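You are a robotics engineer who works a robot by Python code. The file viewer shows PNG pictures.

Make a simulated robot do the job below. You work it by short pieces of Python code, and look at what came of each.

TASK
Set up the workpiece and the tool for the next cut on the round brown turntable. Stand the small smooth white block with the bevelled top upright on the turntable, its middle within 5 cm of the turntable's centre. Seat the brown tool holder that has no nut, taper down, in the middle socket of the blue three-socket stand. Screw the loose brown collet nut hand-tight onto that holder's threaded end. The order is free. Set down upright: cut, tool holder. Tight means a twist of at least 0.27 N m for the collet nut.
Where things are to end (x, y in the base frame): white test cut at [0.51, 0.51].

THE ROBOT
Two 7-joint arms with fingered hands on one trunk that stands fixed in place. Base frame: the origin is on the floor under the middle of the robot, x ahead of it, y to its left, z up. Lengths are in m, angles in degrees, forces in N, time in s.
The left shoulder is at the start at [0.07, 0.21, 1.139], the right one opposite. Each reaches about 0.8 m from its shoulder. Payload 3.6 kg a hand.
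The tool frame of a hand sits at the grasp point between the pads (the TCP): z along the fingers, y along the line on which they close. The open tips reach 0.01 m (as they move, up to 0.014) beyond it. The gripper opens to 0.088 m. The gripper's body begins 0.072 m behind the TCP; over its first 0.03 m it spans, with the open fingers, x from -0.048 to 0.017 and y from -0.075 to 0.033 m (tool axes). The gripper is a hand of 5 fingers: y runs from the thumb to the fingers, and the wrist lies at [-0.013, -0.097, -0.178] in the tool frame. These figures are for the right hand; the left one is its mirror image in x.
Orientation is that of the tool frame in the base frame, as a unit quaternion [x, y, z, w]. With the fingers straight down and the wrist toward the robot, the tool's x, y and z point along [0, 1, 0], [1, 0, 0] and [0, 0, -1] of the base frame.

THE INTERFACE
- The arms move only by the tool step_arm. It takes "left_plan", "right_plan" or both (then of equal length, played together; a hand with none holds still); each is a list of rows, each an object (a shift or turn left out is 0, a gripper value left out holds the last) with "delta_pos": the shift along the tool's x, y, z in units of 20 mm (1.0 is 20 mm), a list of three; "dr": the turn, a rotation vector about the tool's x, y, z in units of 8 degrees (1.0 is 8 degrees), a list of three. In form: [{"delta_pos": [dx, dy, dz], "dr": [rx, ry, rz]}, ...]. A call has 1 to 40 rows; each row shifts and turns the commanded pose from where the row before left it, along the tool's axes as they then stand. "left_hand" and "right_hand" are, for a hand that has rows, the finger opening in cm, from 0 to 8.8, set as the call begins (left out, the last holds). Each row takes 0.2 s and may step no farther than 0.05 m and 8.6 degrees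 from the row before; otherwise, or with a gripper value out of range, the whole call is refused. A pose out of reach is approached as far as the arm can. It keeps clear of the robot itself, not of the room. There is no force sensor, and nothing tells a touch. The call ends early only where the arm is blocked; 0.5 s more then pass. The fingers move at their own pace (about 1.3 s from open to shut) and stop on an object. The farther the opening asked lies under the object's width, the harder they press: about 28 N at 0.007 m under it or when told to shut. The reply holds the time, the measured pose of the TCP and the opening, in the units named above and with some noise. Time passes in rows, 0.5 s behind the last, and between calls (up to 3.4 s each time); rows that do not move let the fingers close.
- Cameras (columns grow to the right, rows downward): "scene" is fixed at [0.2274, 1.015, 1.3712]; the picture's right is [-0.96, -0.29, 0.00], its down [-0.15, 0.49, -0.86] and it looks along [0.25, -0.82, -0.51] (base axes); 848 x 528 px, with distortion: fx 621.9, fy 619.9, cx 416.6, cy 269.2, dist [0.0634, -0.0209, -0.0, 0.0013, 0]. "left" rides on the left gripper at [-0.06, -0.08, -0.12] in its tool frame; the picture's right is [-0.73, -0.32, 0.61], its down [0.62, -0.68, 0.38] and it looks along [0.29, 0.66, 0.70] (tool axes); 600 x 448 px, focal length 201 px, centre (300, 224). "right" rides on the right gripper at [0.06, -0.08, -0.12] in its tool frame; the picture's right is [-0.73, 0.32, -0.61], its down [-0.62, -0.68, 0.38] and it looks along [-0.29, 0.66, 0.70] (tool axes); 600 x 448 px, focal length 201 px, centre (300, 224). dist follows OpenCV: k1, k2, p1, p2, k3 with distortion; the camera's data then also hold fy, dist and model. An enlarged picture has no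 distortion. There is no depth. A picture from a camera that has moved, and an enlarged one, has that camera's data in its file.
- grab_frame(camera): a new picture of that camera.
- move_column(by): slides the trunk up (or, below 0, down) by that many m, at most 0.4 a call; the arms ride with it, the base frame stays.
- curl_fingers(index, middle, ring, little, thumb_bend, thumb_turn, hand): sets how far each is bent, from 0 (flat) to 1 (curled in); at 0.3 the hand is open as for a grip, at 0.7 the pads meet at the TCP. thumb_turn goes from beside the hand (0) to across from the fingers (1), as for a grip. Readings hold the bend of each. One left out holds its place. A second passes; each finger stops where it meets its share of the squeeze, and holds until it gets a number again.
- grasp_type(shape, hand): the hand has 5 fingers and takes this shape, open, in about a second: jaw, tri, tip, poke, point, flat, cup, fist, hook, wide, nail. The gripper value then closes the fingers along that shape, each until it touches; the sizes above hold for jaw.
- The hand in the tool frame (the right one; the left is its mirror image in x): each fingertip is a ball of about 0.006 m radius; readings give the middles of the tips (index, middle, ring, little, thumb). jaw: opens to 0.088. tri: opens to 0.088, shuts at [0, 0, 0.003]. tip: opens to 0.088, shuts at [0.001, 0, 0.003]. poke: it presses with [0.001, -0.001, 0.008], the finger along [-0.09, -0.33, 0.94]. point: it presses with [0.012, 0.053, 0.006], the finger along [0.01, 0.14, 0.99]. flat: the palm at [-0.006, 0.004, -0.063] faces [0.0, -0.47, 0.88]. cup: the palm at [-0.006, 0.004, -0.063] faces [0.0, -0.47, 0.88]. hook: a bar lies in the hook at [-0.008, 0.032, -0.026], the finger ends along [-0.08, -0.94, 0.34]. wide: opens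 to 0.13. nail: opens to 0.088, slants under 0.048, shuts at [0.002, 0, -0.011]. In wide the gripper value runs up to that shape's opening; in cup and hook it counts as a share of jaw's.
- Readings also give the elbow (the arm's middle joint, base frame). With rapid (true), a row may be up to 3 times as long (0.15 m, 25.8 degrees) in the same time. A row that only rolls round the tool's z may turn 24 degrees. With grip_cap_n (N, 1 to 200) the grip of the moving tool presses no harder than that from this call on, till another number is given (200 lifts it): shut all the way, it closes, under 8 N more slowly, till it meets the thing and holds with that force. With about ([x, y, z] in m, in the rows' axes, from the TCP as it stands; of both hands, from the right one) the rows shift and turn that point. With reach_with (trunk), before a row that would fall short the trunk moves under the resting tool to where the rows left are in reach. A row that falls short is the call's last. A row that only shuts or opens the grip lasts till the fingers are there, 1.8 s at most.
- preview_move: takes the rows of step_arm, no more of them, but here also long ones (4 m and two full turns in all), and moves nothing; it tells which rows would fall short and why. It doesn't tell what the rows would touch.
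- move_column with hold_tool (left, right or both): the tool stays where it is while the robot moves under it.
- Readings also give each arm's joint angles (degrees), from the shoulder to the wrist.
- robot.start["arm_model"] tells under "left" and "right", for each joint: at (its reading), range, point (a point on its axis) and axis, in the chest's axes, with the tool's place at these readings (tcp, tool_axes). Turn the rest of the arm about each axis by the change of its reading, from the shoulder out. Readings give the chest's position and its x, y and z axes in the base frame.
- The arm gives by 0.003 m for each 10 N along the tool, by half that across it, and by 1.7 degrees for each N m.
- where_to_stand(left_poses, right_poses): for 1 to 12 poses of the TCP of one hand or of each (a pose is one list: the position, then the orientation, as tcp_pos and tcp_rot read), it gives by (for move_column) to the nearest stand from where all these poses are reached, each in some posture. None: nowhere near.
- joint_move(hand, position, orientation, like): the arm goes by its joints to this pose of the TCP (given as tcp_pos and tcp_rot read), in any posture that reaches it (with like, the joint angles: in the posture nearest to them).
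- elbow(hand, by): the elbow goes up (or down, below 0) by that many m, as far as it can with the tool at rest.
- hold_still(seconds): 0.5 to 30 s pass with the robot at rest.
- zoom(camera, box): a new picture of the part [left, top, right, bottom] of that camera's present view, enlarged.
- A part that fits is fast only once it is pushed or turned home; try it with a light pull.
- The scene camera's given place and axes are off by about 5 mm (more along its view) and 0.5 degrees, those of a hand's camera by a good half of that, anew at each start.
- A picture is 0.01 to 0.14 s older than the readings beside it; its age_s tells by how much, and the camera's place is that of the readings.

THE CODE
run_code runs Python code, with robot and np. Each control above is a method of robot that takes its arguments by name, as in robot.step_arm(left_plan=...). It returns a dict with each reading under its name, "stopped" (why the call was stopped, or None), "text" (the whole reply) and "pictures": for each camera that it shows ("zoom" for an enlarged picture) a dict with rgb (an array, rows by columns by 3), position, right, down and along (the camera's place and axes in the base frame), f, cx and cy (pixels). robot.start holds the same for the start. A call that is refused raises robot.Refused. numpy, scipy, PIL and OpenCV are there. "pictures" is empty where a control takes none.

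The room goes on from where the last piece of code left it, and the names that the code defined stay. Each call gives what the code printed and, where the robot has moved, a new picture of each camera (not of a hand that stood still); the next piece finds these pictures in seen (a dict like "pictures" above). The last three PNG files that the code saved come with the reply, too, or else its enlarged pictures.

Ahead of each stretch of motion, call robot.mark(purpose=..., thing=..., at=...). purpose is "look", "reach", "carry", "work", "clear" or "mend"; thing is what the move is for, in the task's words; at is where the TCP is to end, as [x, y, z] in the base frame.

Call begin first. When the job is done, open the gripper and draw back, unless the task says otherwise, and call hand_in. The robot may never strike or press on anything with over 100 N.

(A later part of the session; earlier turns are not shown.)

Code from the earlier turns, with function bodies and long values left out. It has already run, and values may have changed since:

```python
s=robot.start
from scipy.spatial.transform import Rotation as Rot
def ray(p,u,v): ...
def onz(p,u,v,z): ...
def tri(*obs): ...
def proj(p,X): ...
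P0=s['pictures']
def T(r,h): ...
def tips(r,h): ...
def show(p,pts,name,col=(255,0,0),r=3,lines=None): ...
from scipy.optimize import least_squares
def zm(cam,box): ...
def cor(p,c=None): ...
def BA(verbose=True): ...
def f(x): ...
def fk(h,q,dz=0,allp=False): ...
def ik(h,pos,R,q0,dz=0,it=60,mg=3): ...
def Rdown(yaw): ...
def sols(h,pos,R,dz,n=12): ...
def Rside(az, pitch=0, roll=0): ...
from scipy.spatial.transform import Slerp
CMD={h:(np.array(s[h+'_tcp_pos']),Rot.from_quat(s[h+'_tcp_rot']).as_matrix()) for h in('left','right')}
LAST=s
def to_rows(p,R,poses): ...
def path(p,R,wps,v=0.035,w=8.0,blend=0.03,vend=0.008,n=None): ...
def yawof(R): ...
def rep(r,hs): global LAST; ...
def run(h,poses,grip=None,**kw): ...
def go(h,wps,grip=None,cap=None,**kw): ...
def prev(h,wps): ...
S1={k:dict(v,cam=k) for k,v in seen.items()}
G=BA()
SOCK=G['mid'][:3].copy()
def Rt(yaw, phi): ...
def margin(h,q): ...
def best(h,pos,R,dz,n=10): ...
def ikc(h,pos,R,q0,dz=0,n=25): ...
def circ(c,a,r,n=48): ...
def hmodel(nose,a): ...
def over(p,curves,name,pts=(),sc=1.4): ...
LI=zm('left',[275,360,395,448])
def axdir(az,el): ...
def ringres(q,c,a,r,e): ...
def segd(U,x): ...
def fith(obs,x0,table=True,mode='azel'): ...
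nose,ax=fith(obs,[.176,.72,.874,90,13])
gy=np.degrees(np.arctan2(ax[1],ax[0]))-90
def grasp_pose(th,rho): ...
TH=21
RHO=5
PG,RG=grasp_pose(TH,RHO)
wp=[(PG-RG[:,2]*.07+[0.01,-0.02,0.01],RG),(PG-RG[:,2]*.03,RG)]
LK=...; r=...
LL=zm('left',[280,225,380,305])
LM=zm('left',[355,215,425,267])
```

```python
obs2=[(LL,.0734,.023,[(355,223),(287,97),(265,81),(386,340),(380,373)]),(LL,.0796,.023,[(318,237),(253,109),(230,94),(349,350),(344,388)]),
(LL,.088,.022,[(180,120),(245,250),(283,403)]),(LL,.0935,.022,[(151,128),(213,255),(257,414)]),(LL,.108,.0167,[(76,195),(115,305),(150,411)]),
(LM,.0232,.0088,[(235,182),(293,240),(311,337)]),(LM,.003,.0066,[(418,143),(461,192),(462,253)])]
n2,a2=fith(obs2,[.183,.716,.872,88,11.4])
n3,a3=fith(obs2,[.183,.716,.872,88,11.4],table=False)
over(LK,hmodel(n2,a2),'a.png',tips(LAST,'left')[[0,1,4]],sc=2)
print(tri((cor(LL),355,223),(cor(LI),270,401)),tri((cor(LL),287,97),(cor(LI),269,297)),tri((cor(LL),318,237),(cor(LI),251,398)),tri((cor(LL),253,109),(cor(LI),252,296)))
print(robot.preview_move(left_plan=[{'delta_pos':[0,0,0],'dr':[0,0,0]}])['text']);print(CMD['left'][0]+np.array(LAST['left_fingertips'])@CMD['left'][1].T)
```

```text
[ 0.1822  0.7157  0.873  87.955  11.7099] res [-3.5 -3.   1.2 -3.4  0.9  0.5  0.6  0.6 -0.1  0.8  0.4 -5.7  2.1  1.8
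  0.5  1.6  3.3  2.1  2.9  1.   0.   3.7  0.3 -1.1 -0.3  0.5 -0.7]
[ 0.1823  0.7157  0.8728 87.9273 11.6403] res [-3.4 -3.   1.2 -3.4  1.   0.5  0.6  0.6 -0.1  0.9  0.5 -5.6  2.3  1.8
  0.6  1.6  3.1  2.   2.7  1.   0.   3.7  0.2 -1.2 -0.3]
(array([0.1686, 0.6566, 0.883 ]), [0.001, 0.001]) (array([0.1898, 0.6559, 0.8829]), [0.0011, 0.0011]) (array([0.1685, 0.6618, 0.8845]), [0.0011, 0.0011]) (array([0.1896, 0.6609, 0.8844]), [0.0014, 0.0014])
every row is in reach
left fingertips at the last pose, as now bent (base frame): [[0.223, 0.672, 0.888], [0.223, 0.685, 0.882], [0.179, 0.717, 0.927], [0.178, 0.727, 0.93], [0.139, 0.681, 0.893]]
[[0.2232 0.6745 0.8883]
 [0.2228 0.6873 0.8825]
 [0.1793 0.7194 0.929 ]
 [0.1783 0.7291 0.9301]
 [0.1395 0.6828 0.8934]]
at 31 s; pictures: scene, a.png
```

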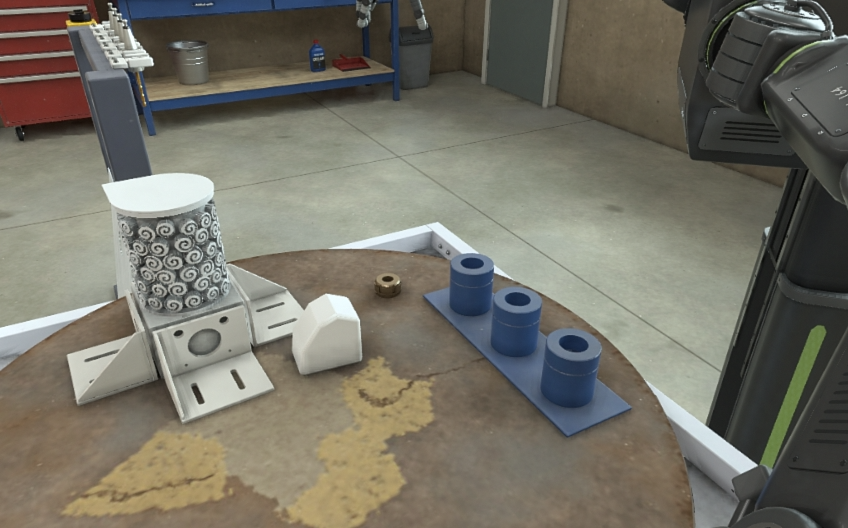

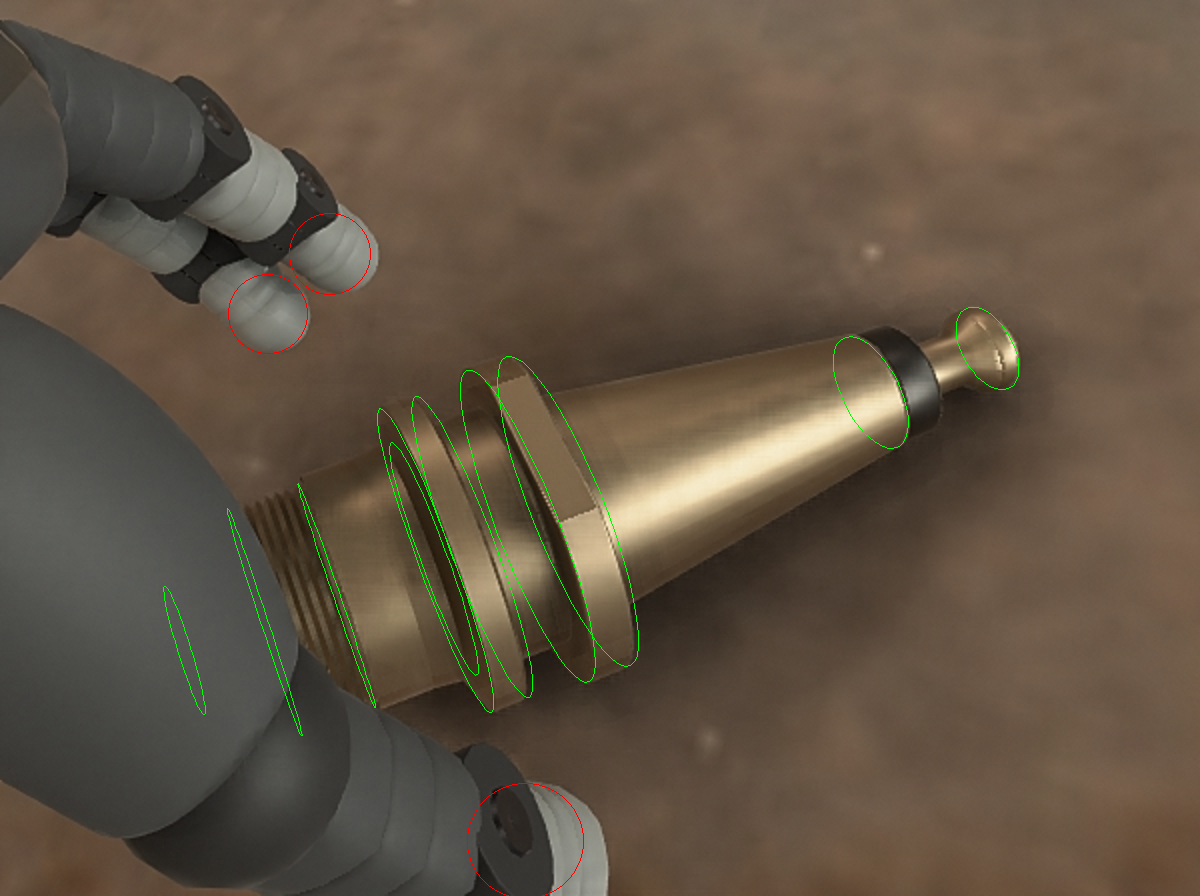

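```python
nose,ax=n2,a2
pm,Rm=T(LAST,'left')
PGm=nose-0.046*ax-RG@[0,0,.003]-[0,0,.0018]
PGc=CMD['left'][0]+(PGm-pm);print(PGm,PGc)
r=go('left',[(PGc,RG)])
r=run('left',[CMD['left']],grip=0)
print(r['left_fingertips'])
def tiprel(nose,ax):
    side=np.cross(ax,[0,0,1]);side/=np.linalg.norm(side);upv=np.cross(side,ax)
    for X in tips(LAST,'left')[[0,1,4]]:
        d=X-nose;print('h %.4f side %.4f up %.4f rad %.4f'%(.13+d@ax,d@side,d@upv,np.hypot(d@side,d@upv)))
tiprel(nose,ax)
LN=zm('left',[230,170,430,320])
over(LN,hmodel(nose,ax),'a.png',tips(LAST,'left')[[0,1,4]],sc=2)
```

```text
[0.1809 0.6718 0.8646] [0.1821 0.6728 0.8676]
left t 32.5 pos [0.181  0.6728 0.8659] yaw -1.3 err mm [-1.1  0.  -1.7] deg [-0.22 -0.27 -0.16] w 0.0708 q [109.2, 109.6, -140.2, 49.9, 148.1, -68.1, -72.7] bend [0.37, 0.37, 0.95, 0.96, 0.38, 0.98] chest z 1.2156
left t 34.4 pos [0.182  0.6699 0.8653] yaw -1.1 err mm [-0.1 -2.9 -2.3] deg [-0.3  -0.16 -0.01] w 0.0351 q [109.2, 109.7, -140.3, 50.1, 148.2, -68.0, -72.8] bend [0.52, 0.53, 0.97, 0.98, 0.56, 1.0] chest z 1.2156
[[-0.0062, 0.0257, 0.0038], [0.0077, 0.0246, 0.0031], [0.0206, -0.0055, -0.05], [0.0298, -0.0071, -0.0533], [-0.001, -0.0212, 0.0022]]
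h 0.0763 side 0.0270 up -0.0002 rad 0.0270
h 0.0883 side 0.0253 up -0.0071 rad 0.0263
h 0.0816 side -0.0198 up 0.0023 rad 0.0200
at 34 s; pictures: scene, left, a.png
```

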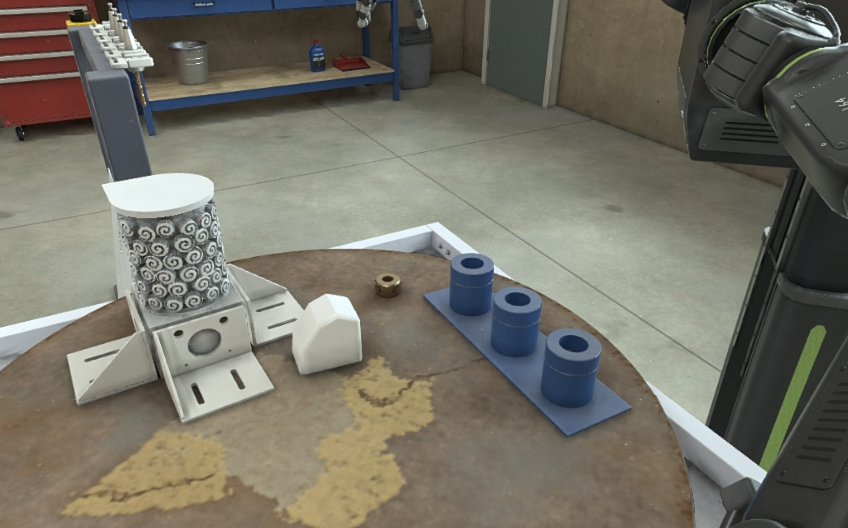

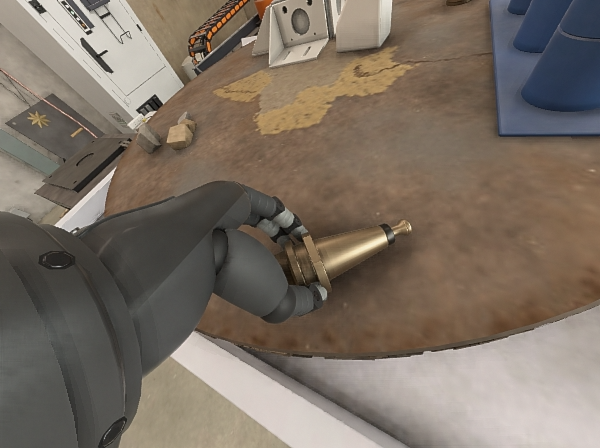

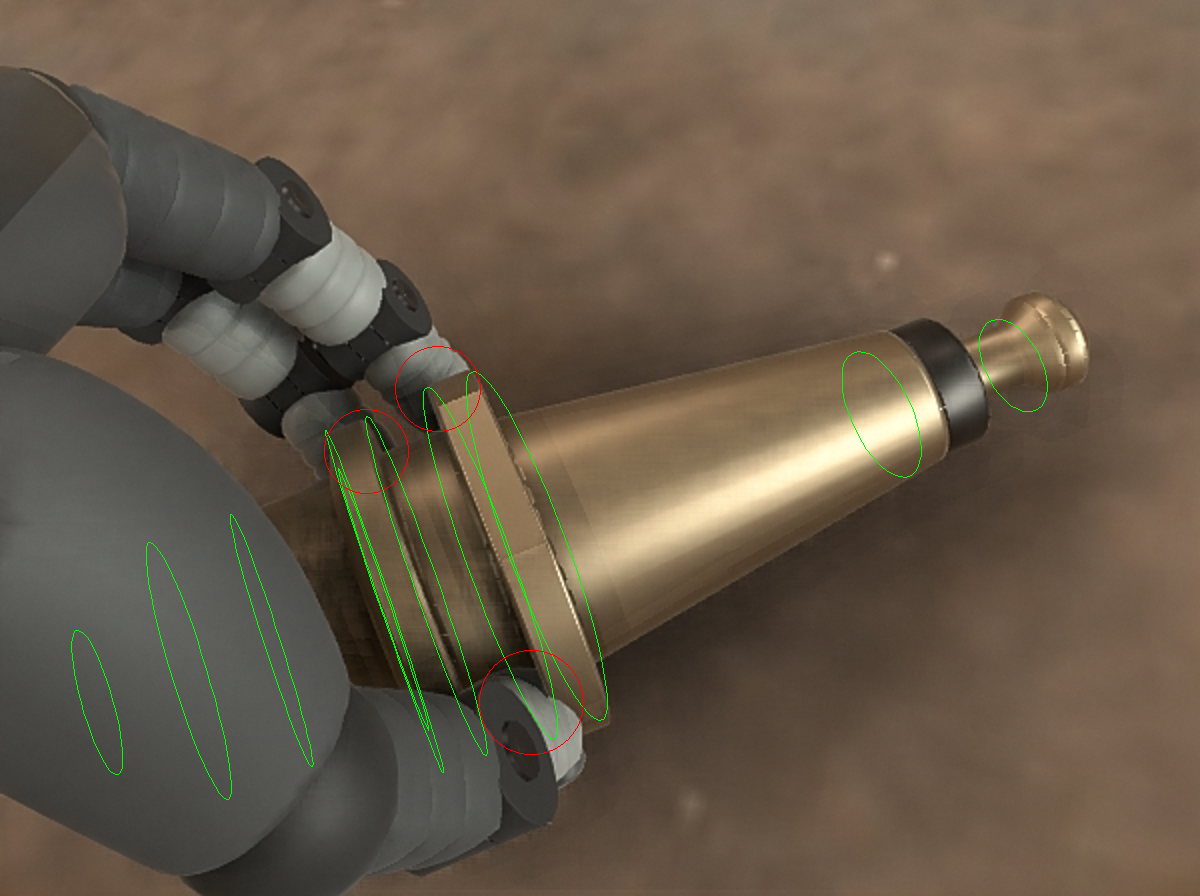

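```python
LO=zm('left',[265,215,385,305]);LP=zm('left',[355,205,425,257])
```

```text
at 34 s; pictures: 086_zoom.png, 087_zoom.png
```

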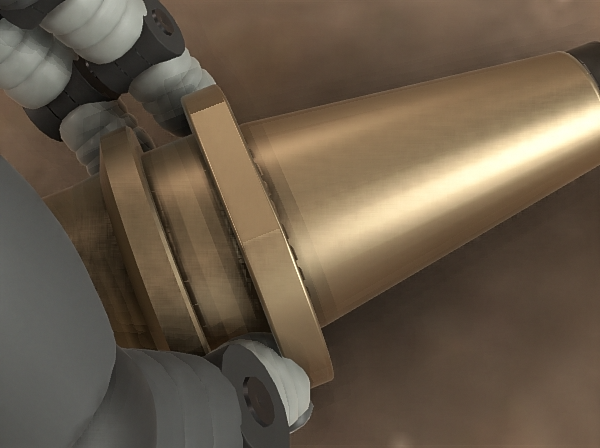

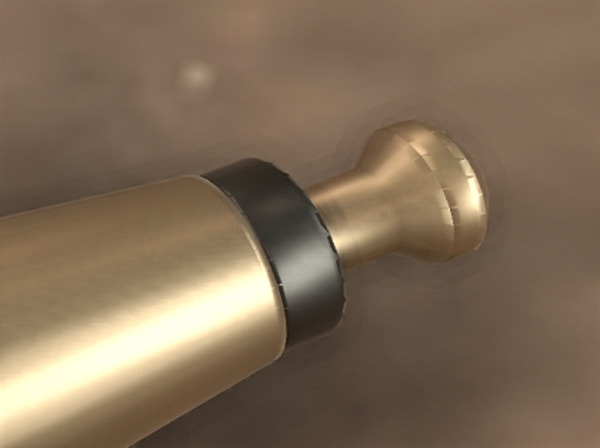

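```python
PROF=[(0.003,.0066),(0.0232,.0088),(0.0742,.023),(0.0795,.023),(0.0885,.0222),(0.0935,.0222),(0.108,.0167),(0.1185,.016),(0.130,.0089)]
obs3=[(LO,.0742,.023,[(216,84),(224,98),(281,230),(333,376)]),(LO,.0795,.023,[(183,99),(190,113),(243,244)]),
(LO,.0885,.0222,[(128,127),(170,260),(205,352)]),(LO,.0935,.0222,[(101,138)]),
(LP,.0232,.0088,[(196,175),(262,250),(282,352)]),(LP,.003,.0066,[(418,121),(470,175),(478,247)])]
n4,a4=fith(obs3,[.182,.7157,.875,88,6],table=False)
tiprel(n4,a4)
over(LN,hmodel(n4,a4),'a.png',tips(LAST,'left')[[0,1,4]],sc=2)
print('stud',n4-.127*a4,'flange',n4-.046*a4)
```

```text
[ 0.1821  0.7155  0.8713 86.5162  6.5195] res [ 0.4 -0.1 -0.6  2.7  0.2  0.4  0.3  0.4 -1.6 -1.4 -1.4  0.8  0.2  1.4
 -0.4 -0.7 -0.7]
h 0.0776 side 0.0285 up -0.0035 rad 0.0287
h 0.0902 side 0.0265 up -0.0092 rad 0.0280
h 0.0815 side -0.0185 up -0.0004 rad 0.0185
stud [0.1744 0.5896 0.8569] flange [0.1793 0.6699 0.8661]
at 34 s; pictures: a.png
```

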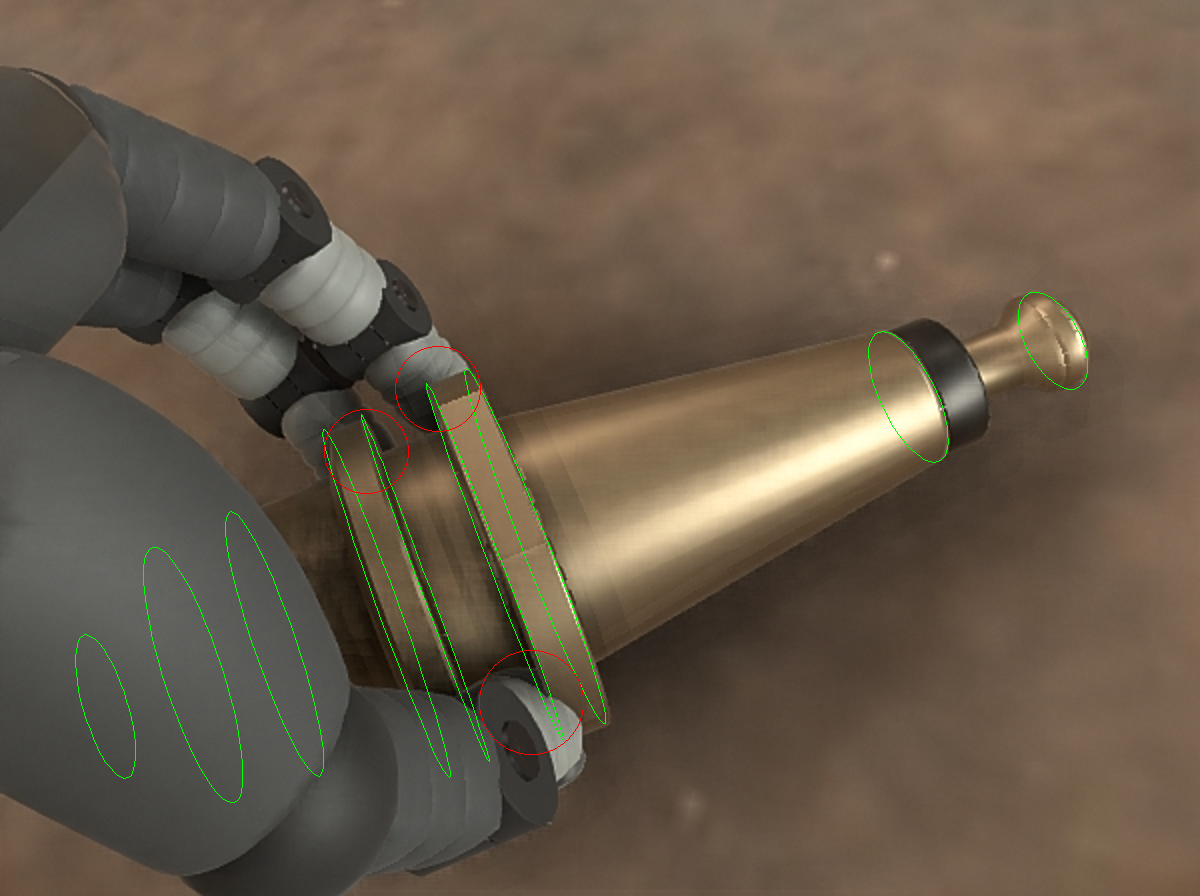

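```python
pm,Rm=T(LAST,'left');NT=Rm.inv().apply(n4-pm);AT=Rm.inv().apply(a4);print(NT,AT)
print('camera in the 4 s scene picture',proj(cor(S1['scene']),S1['left']['position']))
robot.mark(purpose='carry',thing='brown tool holder',at=[float(SOCK[0]),float(SOCK[1]),0.93])
p0=CMD['left'][0]
r=run('left',[(p0+d,RG) for d in np.array([[0,0,.003],[0,0,.009],[.001,-.002,.017],[.003,-.005,.026],[.005,-.009,.034],[.007,-.012,.040]])])
print(r['left_fingertips'])
LQ=zm('left',[230,170,430,320]);pm,Rm=T(LAST,'left')
over(LQ,hmodel(pm+Rm.apply(NT),Rm.apply(AT)),'a.png',tips(LAST,'left')[[0,1,4]],sc=2)
```

```text
[ 0.0404 -0.0013 -0.0221] [ 0.883   0.0312 -0.4684]
camera in the 4 s scene picture [[534.5484 252.3808]]
left t 36.3 pos [0.189  0.6612 0.9068] yaw -1.1 err mm [-0.1  0.4 -0.8] deg [-0.06 -0.08 -0.04] w 0.0319 q [99.8, 114.5, -122.4, 61.1, 138.7, -68.1, -63.1] bend [0.53, 0.53, 1.0, 1.0, 0.59, 1.0] chest z 1.2179
[[-0.0071, 0.0245, 0.002], [0.0067, 0.024, 0.0049], [0.0217, -0.0046, -0.055], [0.0304, -0.0054, -0.0596], [0.0003, -0.0217, 0.0023]]
at 36 s; pictures: scene, left, a.png
```

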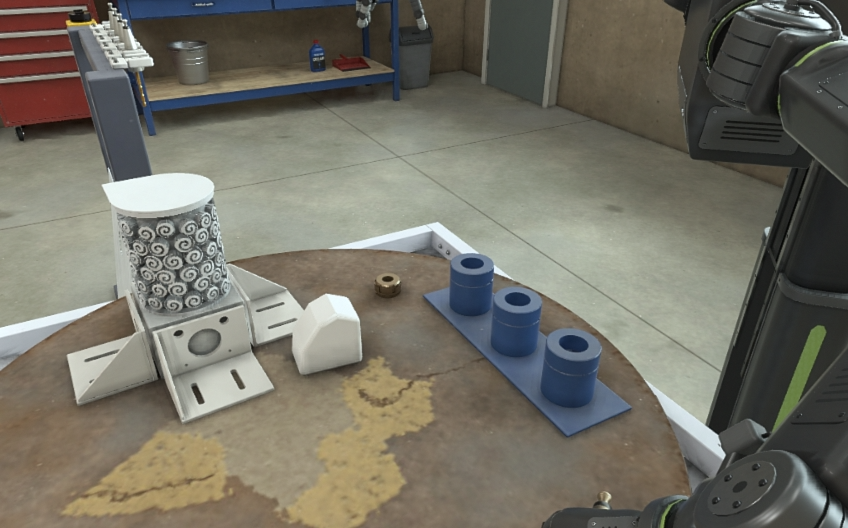

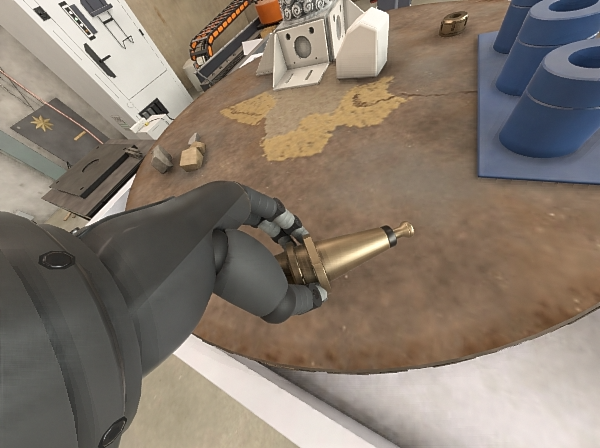

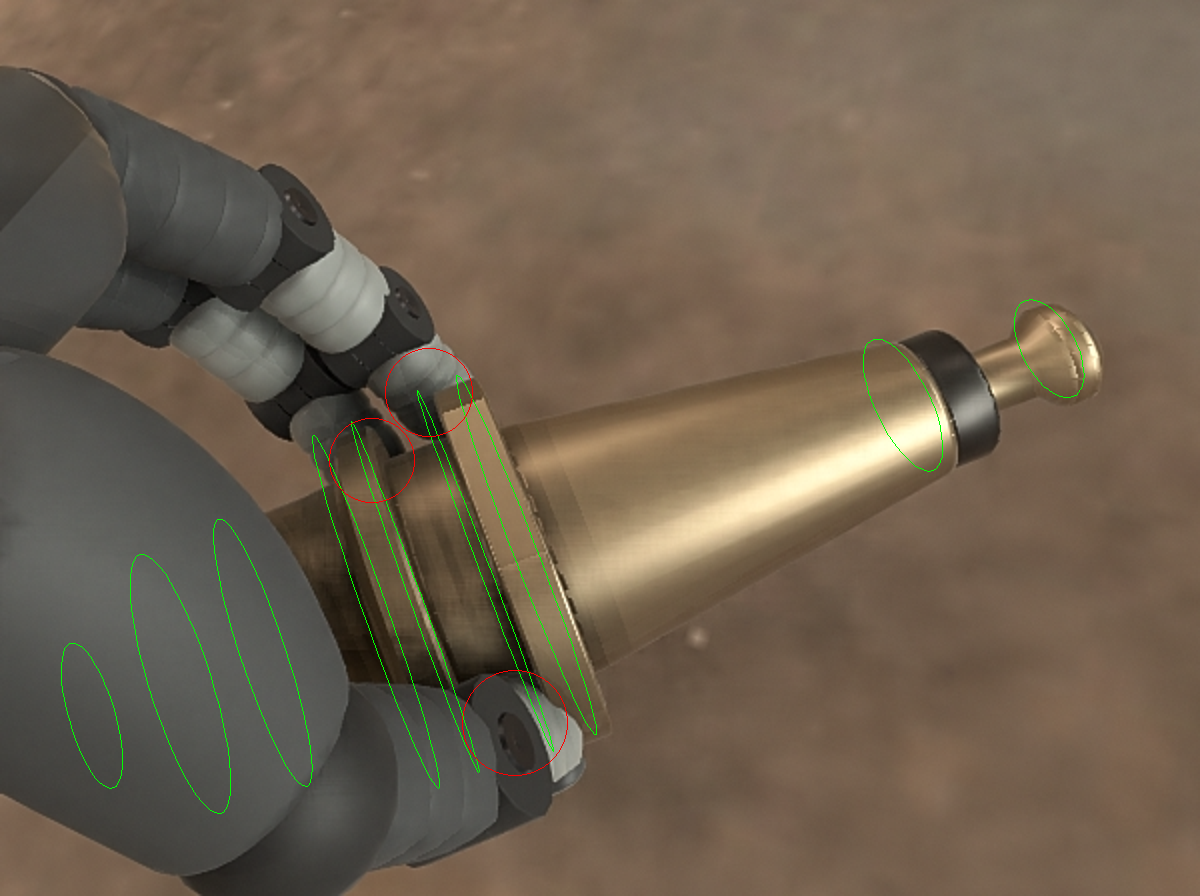

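```python
MOUNT={}
for h in('left','right'):
    p,R=T(s,h);q=P0[h];M=np.stack([q['right'],q['down'],q['along']],1)
    MOUNT[h]=(R.inv().apply(q['position']-p),R.as_matrix().T@M);print(MOUNT[h])
def toolof(p):
    t,M=MOUNT[p['cam']];R=Rot.from_matrix(np.stack([p['right'],p['down'],p['along']],1)@M.T).as_matrix()
    return p['position']-R@t,R
for p in(LN,LO,LQ): print(toolof(p)[0])
pm,Rm=toolof(LO);NT=Rm.T@(n4-pm);AT=Rm.T@a4;print(NT,AT)
def align(R,v,target=np.array([0,0,1.])):
    w=R@v;c=np.cross(w,target);n=np.linalg.norm(c)
    return R if n<1e-9 else Rot.from_rotvec(c/n*np.arctan2(n,w@target)).as_matrix()@R
def hold_pose(yaw,studz,xy=None):
    R=align(Rt(yaw,62),AT);xy=SOCK[:2] if xy is None else xy
    return np.r_[xy,studz+.130]-R@NT,R
SOCKS=np.array([G[k][:3] for k in('far','mid','near')])
for y in(-120,-125,-130,-135):
    pe,Re=hold_pose(y,SOCK[2]-.0742);cam=pe+Re@MOUNT['left'][0]
    pa,Ra=hold_pose(y,.932)
    mid=(np.array([.25,.52,1.02]),Slerp([0,1],Rot.from_matrix([RG,Ra]))(.45).as_matrix())
    wp=[mid,(pa+[0,0,.02],Ra),(pa,Ra)]
    print(y,pe,'cam',cam,np.linalg.norm(cam[:2]-SOCKS[2,:2]).round(3),robot.preview_move(left_plan=to_rows(*CMD['left'],wp+[(pe,Re)]))['text'].split('\n')[0])
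for p_,R_ in path(*CMD['left'],wp,v=.03,w=7): 
    st=p_+R_@(NT-.13*AT);print(st.round(3),np.linalg.norm(SOCKS[:,:2]-st[:2],axis=1).min().round(3),(p_+R_@MOUNT['left'][0]).round(3))
```

```text
(array([-0.0595, -0.0801, -0.119 ]), array([[-0.7263,  0.6242,  0.288 ],
       [-0.3222, -0.6792,  0.6595],
       [ 0.6073,  0.3861,  0.6943]]))
(array([ 0.0599, -0.0806, -0.1203]), array([[-0.7256, -0.6237, -0.2906],
       [ 0.3235, -0.6819,  0.656 ],
       [-0.6073,  0.382 ,  0.6966]]))
[0.1817 0.6712 0.8662]
[0.1817 0.6712 0.8662]
[0.1896 0.6611 0.9067]
[ 0.0395 -0.001  -0.0206] [ 0.8839  0.0296 -0.4667]
-120 [0.3009 0.3015 0.9294] cam [0.2258 0.4374 0.9299] 0.056 every row is in reach
-125 [0.3008 0.3017 0.9294] cam [0.2378 0.4436 0.9299] 0.063 every row is in reach
-130 [0.3006 0.3018 0.9294] cam [0.2502 0.4487 0.9299] 0.072 left hand would fall short: row 4 (row 4: joint 3, 7 at its end (1 is at the shoulder); short by 0.004 m and 0.0 degrees; another posture of the arm reaches the last pose; with reach_with the robot looks for a place from which the rows are in reach)
-135 [0.3005 0.3019 0.9294] cam [0.2631 0.4526 0.9299] 0.081 left hand would fall short: row 4 (row 4: joint 3, 7 at its end (1 is at the shoulder); short by 0.014 m and 0.0 degrees; another posture of the arm reaches the last pose; with reach_with the robot looks for a place from which the rows are in reach)
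[0.182 0.569 0.902] 0.192 [0.118 0.643 1.049]
[0.182 0.557 0.91 ] 0.181 [0.113 0.633 1.054]
[0.182 0.545 0.918] 0.168 [0.109 0.623 1.058]
[0.183 0.533 0.925] 0.157 [0.106 0.614 1.062]
[0.185 0.522 0.933] 0.146 [0.104 0.606 1.065]
[0.187 0.511 0.939] 0.135 [0.103 0.599 1.068]
[0.19  0.501 0.946] 0.124 [0.104 0.593 1.07 ]
[0.194 0.491 0.953] 0.113 [0.106 0.587 1.073]
[0.198 0.481 0.96 ] 0.103 [0.11  0.582 1.075]
[0.203 0.471 0.965] 0.092 [0.115 0.577 1.076]
[0.208 0.46  0.966] 0.08 [0.121 0.57  1.073]
[0.213 0.447 0.963] 0.066 [0.127 0.562 1.066]
[0.218 0.434 0.96 ] 0.053 [0.135 0.554 1.059]
[0.225 0.421 0.957] 0.039 [0.144 0.545 1.053]
[0.232 0.408 0.955] 0.028 [0.155 0.536 1.048]
[0.24  0.395 0.953] 0.021 [0.167 0.527 1.044]
[0.249 0.381 0.951] 0.025 [0.18  0.517 1.04 ]
[0.258 0.367 0.95 ] 0.037 [0.195 0.507 1.037]
[0.268 0.353 0.95 ] 0.053 [0.21  0.496 1.036]
[0.278 0.338 0.95 ] 0.042 [0.226 0.483 1.035]
[0.289 0.323 0.95 ] 0.023 [0.242 0.47  1.036]
[0.298 0.311 0.948] 0.009 [0.257 0.46  1.034]
[0.302 0.306 0.939] 0.002 [0.263 0.455 1.025]
[0.302 0.303 0.932] 0.0 [0.263 0.453 1.018]
at 36 s; pictures: scene
```

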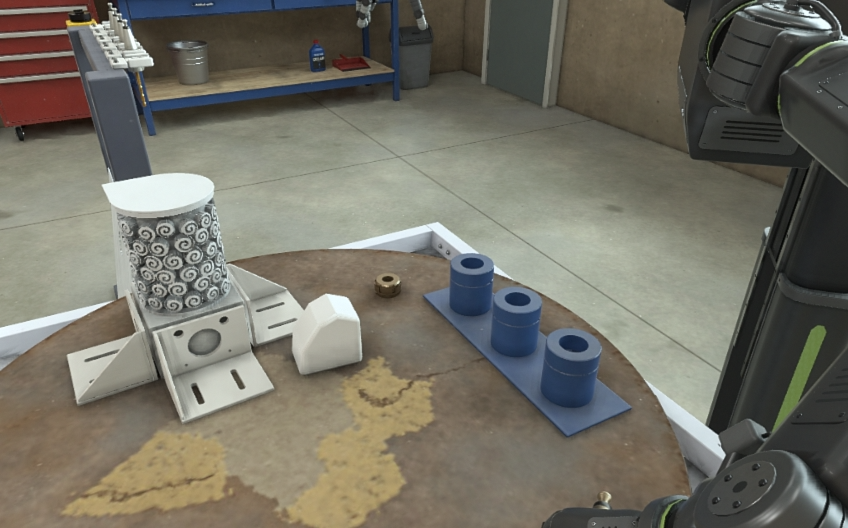

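```python
YI=-124
pa,Ra=hold_pose(YI,.930)
mid=(np.array([.25,.52,1.02]),Slerp([0,1],Rot.from_matrix([RG,Ra]))(.45).as_matrix())
r=go('left',[mid,(pa+[0,0,.02],Ra),(pa,Ra)],v=.03,w=6.5)
print(r['left_fingertips'])
def boxat(p,X,w,h=None):
    u,v=proj(cor(p),X)[0];H,W=p['rgb'].shape[:2];h=h or w*H/W
    u=min(max(u,w/2),W-w/2);v=min(max(v,h/2),H-h/2)
    return [int(u-w/2),int(v-h/2),int(u+w/2),int(v+h/2)]
pl,ps=r['pictures']['left'],r['pictures']['scene']
LR=zm('left',boxat(pl,SOCK+[0,0,.05],230));ZB=zm('scene',boxat(ps,SOCK+[0,0,.045],200))
pm,Rm=toolof(LR)
cur=hmodel(pm+Rm@NT,Rm@AT)+[circ(SOCK,np.array([0,0,1.]),.0172)]
over(LR,cur,'a.png',sc=2);over(ZB,cur,'b.png',sc=1.4)
```

```text
left t 41.8 pos [0.3016 0.3022 1.015 ] yaw -123.9 err mm [ 0.8  0.6 -0.5] deg [-0.21  0.05  0.14] w 0.024 q [116.0, 124.9, -127.0, 126.5, 138.4, -68.3, -156.1] bend [0.59, 0.57, 1.0, 1.0, 0.56, 0.99] chest z 1.2186
[[-0.0059, 0.0193, 0.0032], [0.0089, 0.0197, 0.0051], [0.0217, -0.0046, -0.055], [0.0304, -0.0054, -0.0596], [-0.0029, -0.0196, 0.0019]]
Traceback (most recent call last):
  File "code45", line 10, in <module>
    pl,ps=r['pictures']['left'],r['pictures']['scene']
          ~~~~~~~~~~~~~^^^^^^^^
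KeyError: 'left'
at 42 s; pictures: scene, left
```

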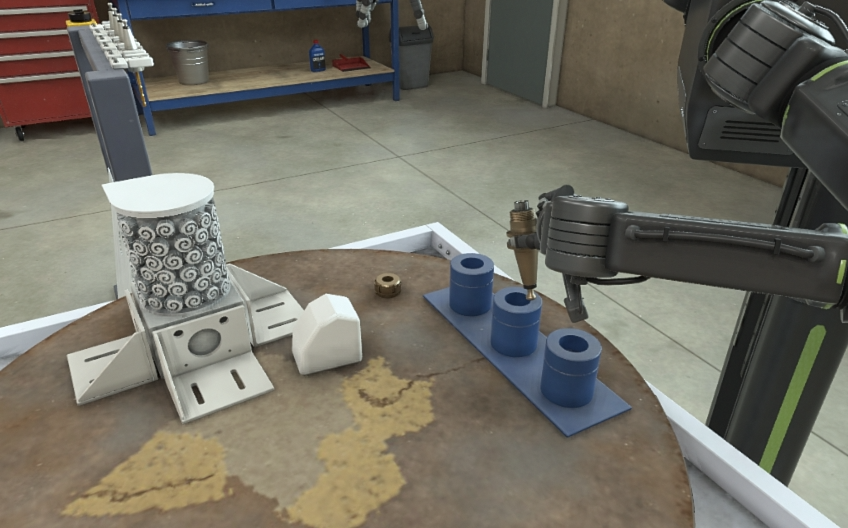

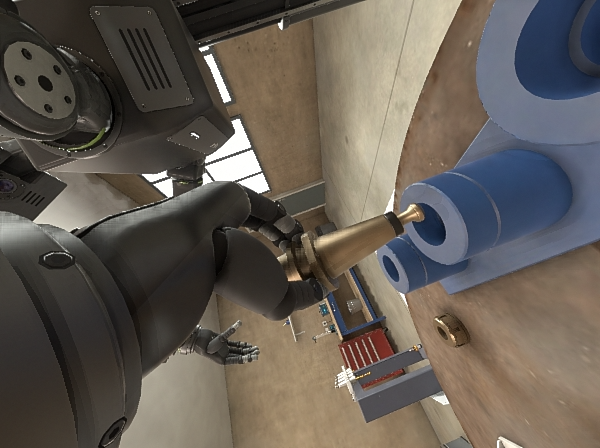

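```python
pl,ps=seen['left']|{'cam':'left'},seen['scene']|{'cam':'scene'}
LR=zm('left',[265,170,465,320]);ZB=zm('scene',[470,190,580,325])
LS=zm('left',[370,175,470,250])
```

```text
at 42 s; pictures: 098_zoom.png, 099_zoom.png, 100_zoom.png
```

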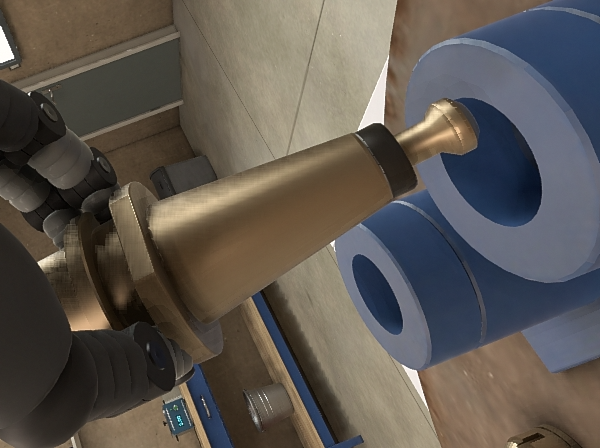

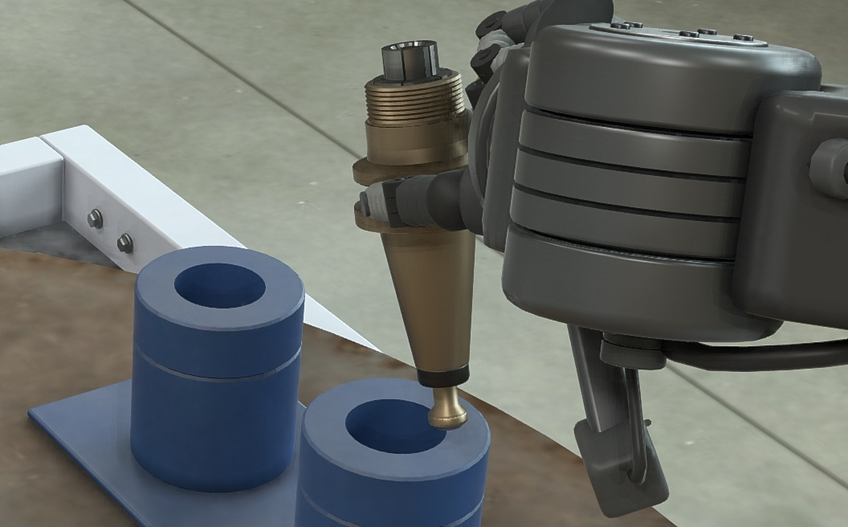

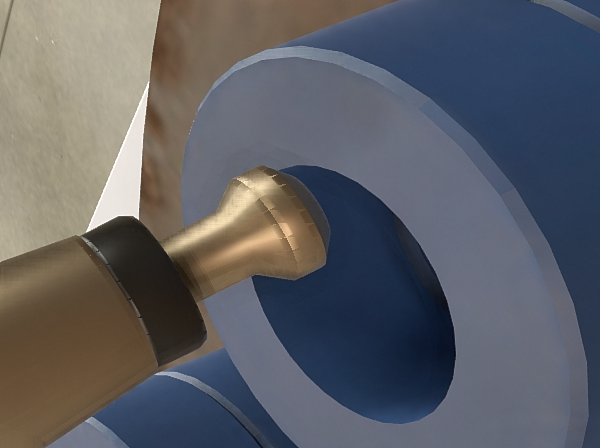

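```python
obs4=[(ZB,.130,.0089,[(381,48),(437,45),(409,40)]),(ZB,.0232,.0088,[(417,366),(443,372),(469,363)]),(ZB,.003,.0066,[(429,419),(467,417)]),(ZB,.1185,.016,[(365,84),(461,77)]),
(LS,.0232,.0088,[(80,238),(130,298),(158,366)]),(LS,.003,.0066,[(262,166),(308,215),(324,266)]),(LR,.0742,.023,[(137,182),(128,190),(155,272),(215,355)]),(LR,.0795,.023,[(108,200),(136,282)])]
pm,Rm=toolof(LR)
n5,a5=fith(obs4,np.r_[pm+Rm@NT,0.1,0.1],table=False,mode='xy')
print('nose',n5,'stud',n5-.13*a5,'axis',a5,np.degrees(np.arccos(a5[2])))
for p,e in[(ZB,[(345,426),(396,399),(396,454)]),(LS,[(310,165),(456,352),(412,423),(252,282),(410,232),(300,367)])]:
    Q=np.array([onz(cor(p),u,v,SOCK[2]) for u,v in e]);o=least_squares(lambda c:np.linalg.norm(Q[:,:2]-c,axis=1)-.0172,SOCK[:2]);print(o.x,o.fun)
def fitcirc(obs,x0,r):
    o=least_squares(lambda x:np.concatenate([[segd(proj(cor(p),circ(x,np.array([0,0,1.]),r,90)),np.array(u,float)) for u in e] for p,e in obs]),x0,x_scale=.001);print('circle',o.x,o.fun.round(1));return o.x
SK=fitcirc([(ZB,[(345,426),(396,399),(396,454)]),(LS,[(310,165),(456,352),(412,423),(252,282),(410,232),(300,367)])],SOCK,.0172)
cur=hmodel(n5,a5)+[circ(SK,np.array([0,0,1.]),.0172)]
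over(LR,cur,'a.png',tips(LAST,'left')[[0,1,4]],sc=2);over(ZB,cur,'b.png',tips(LAST,'left')[[4]],sc=1.4)
print(Rm.T@(n5-pm),Rm.T@a5)
for X in tips(LAST,'left')[[0,1,4]]:
    d=X-n5;dd=d-(d@a5)*a5;print(.13+d@a5,np.linalg.norm(dd),np.degrees(np.arctan2(dd[1],dd[0])))
```

```text
[ 0.3104  0.2935  1.0545  0.2014 -0.2054] res [ 0.7  0.7  1.8 -3.5  0.2  4.3 -1.5  4.4 -0.1  0.1 -1.   1.3  0.6 -0.1
 -0.7  0.  -0.3  0.6 -0.8 -0.5  0.3  1.4]
nose [0.3104 0.2935 1.0545] stud [0.2852 0.3191 0.9296] axis [ 0.1935 -0.1974  0.961 ] 16.048128572402934
[0.3023 0.3036] [0.     0.0002 0.0002]
[0.3041 0.3046] [ 0.0002  0.0002  0.0002  0.0003  0.0001 -0.    ]
circle [0.3027 0.307  0.9199] [-2.8  1.  -0.6 -1.4  0.   0.  -0.8 -0.8 -1.7]
[ 0.0404  0.0013 -0.0067] [ 0.9747  0.089  -0.2049]
0.08389541238142034 0.01976767707870722 -122.6912028964527
0.09795827132478223 0.019790351442404323 -108.58305110550911
0.08366992010763483 0.01928617554961456 54.01618095533686
at 42 s; pictures: a.png, b.png
```

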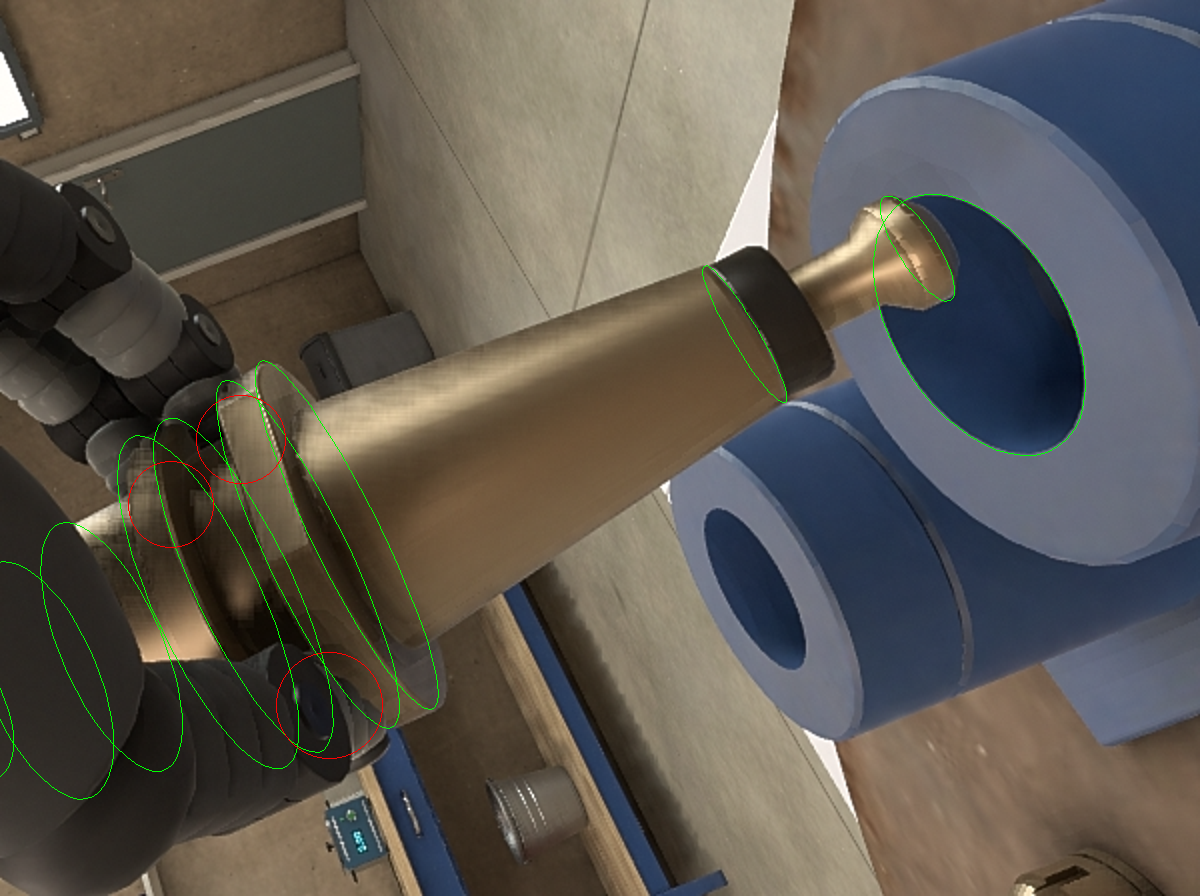

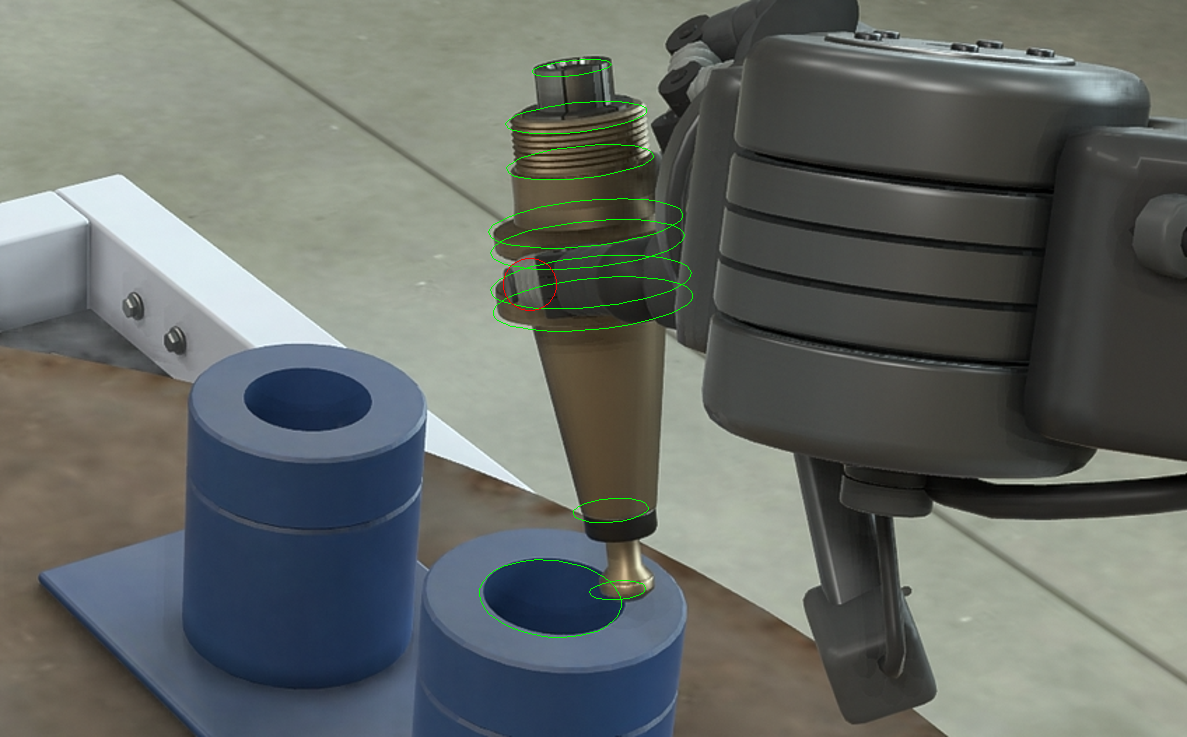

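```python
NT=Rm.T@(n5-pm);AT=Rm.T@a5
SOCK=np.array([0.3027,0.3045,0.9185])
def hold_pose(yaw,studz,xy=None,lean=0):
    R=align(Rt(yaw,78),AT);R=R@Rot.from_rotvec([0,-np.radians(lean),0]).as_matrix();xy=SOCK[:2] if xy is None else xy
    return np.r_[xy,studz+.084]-R@(NT-.046*AT),R
for y in(-112,-118,-124,-130):
    pe,Re=hold_pose(y,SOCK[2]-.0742);cam=pe+Re@MOUNT['left'][0];pa,Ra=hold_pose(y,.928)
    print(y,pe,'cam',cam,np.linalg.norm(cam[:2]-SOCKS[2,:2]).round(3),robot.preview_move(left_plan=to_rows(*CMD['left'],[(pa,Ra),(pe,Re)]))['text'].split('\n')[0])
    for dz in(0,.04,.08):
        q1,o1=ikc('left',pa,Ra,LAST['left_joint angles'],dz,15);q2,o2=ikc('left',pe,Re,q1,dz,15);print('    ',dz,o1,q1.round(),o2,q2.round(),fk('left',q2,dz,True)[2][[3,5]].round(2).tolist())
```

```text
-112 [0.3002 0.303  0.9334] cam [0.2096 0.4223 0.8927] 0.043 left hand would fall short: row 2 (row 2: joint 2, 3, 7 at its end (1 is at the shoulder); short by 0.018 m and 0.0 degrees; another posture of the arm reaches the last pose; with reach_with the robot looks for a place from which the rows are in reach)
     0 True [ 120.  139. -119.  134.  146.  -63. -155.] True [ 124.  142. -135.  127.  139.  -65. -166.] [[-0.11, 0.41, 0.99], [0.18, 0.46, 0.97]]
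     0.04 True [ 120.  140. -127.  131.  144.  -62. -162.] True [ 128.  145. -142.  122.  135.  -67. -171.] [[-0.11, 0.4, 1.01], [0.18, 0.46, 0.97]]
     0.08 True [ 123.  142. -135.  127.  140.  -64. -166.] False [ 133.  147. -147.  116.  131.  -70. -172.] [[-0.1, 0.39, 1.03], [0.18, 0.46, 0.98]]
-118 [0.3    0.3032 0.9334] cam [0.2225 0.4314 0.8927] 0.05 every row is in reach
     0 True [ 123.  136. -121.  131.  147.  -69. -155.] True [ 127.  139. -136.  123.  141.  -70. -167.] [[-0.09, 0.43, 0.99], [0.2, 0.47, 0.97]]
     0.04 True [ 123.  136. -128.  128.  145.  -68. -162.] True [ 131.  142. -143.  118.  136.  -73. -171.] [[-0.09, 0.41, 1.01], [0.2, 0.47, 0.97]]
     0.08 True [ 126.  139. -136.  124.  141.  -70. -167.] False [ 137.  147. -147.  113.  129.  -78. -172.] [[-0.08, 0.39, 1.02], [0.2, 0.47, 0.97]]
-124 [0.2999 0.3035 0.9334] cam [0.2362 0.4391 0.8927] 0.059 left hand would fall short: row 2 (row 2: joint 3, 6, 7 at its end (1 is at the shoulder); short by 0.019 m and 0.0 degrees; another posture of the arm reaches the last pose; with reach_with the robot looks for a place from which the rows are in reach)
     0 True [ 124.  132. -122.  127.  150.  -73. -157.] True [ 129.  135. -138.  120.  142.  -76. -168.] [[-0.07, 0.44, 0.99], [0.21, 0.48, 0.97]]
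     0.04 True [ 126.  133. -130.  124.  146.  -74. -163.] True [ 135.  139. -144.  115.  136.  -79. -171.] [[-0.07, 0.42, 1.01], [0.21, 0.48, 0.97]]
     0.08 True [ 129.  135. -137.  120.  142.  -76. -168.] False [ 138.  144. -147.  112.  130.  -81. -172.] [[-0.07, 0.4, 1.03], [0.21, 0.48, 0.98]]
-130 [0.2998 0.3038 0.9334] cam [0.2506 0.4453 0.8927] 0.069 left hand would fall short: row 2 (row 2: joint 3, 6, 7 at its end (1 is at the shoulder); short by 0.05 m and 0.0 degrees; another posture of the arm reaches the last pose; with reach_with the robot looks for a place from which the rows are in reach)
     0 True [ 125.  127. -124.  123.  152.  -78. -160.] True [ 132.  131. -140.  116.  143.  -81. -169.] [[-0.06, 0.45, 1.0], [0.23, 0.49, 0.97]]
     0.04 True [ 127.  129. -132.  121.  149.  -79. -165.] False [ 135.  134. -146.  113.  139.  -81. -172.] [[-0.05, 0.44, 1.02], [0.23, 0.49, 0.98]]
     0.08 True [ 131.  131. -139.  117.  144.  -80. -169.] False [ 136.  139. -147.  112.  132.  -81. -172.] [[-0.07, 0.42, 1.04], [0.22, 0.48, 1.0]]
at 42 s; pictures: scene
```

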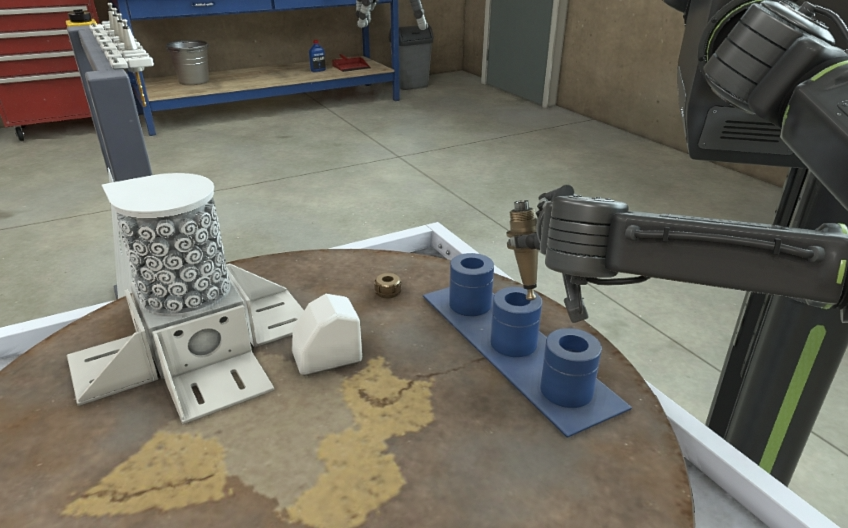

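```python
YI=-127
pa,Ra=hold_pose(YI,.927,lean=1)
dp=CMD['left'][0]-pm;print(dp)
wp=[(pa+dp*0.5,Ra)]
t=robot.preview_move(left_plan=to_rows(*CMD['left'],wp))['text'];print(t)
if 'every row is in reach' in t:
    r=go('left',wp,w=5)
    LR=zm('left',[265,170,465,320]);ZB=zm('scene',[470,190,580,325]);LS=zm('left',[370,175,470,250])
    pm,Rm=toolof(LR);print(pm,r['left_fingertips'])
    cur=hmodel(pm+Rm@NT,Rm@AT)+[circ(SOCK,np.array([0,0,1.]),.0172)]
    over(LR,cur,'a.png',sc=2);over(ZB,cur,'b.png',sc=1.4)
```

```text
[ 0.0011  0.0011 -0.0001]
every row is in reach
left fingertips at the last pose, as now bent (base frame): [[0.29, 0.286, 1.012], [0.293, 0.283, 1.026], [0.265, 0.337, 1.049], [0.265, 0.34, 1.059], [0.313, 0.317, 1.011]]
left t 43.3 pos [0.3005 0.3028 1.0175] yaw -127.2 err mm [ 0.  -1.4  1.4] deg [ 0.03  0.15 -0.24] w 0.0241 q [123.5, 129.1, -136.4, 119.8, 146.9, -74.4, -171.8] bend [0.59, 0.57, 1.0, 1.0, 0.56, 1.0] chest z 1.2186
[0.2989 0.304  1.0168] [[-0.005, 0.0178, 0.0033], [0.0106, 0.0205, 0.0038], [0.0217, -0.0046, -0.055], [0.0304, -0.0054, -0.0596], [-0.0011, -0.02, 0.0027]]
at 43 s; pictures: scene, left, a.png, b.png
```

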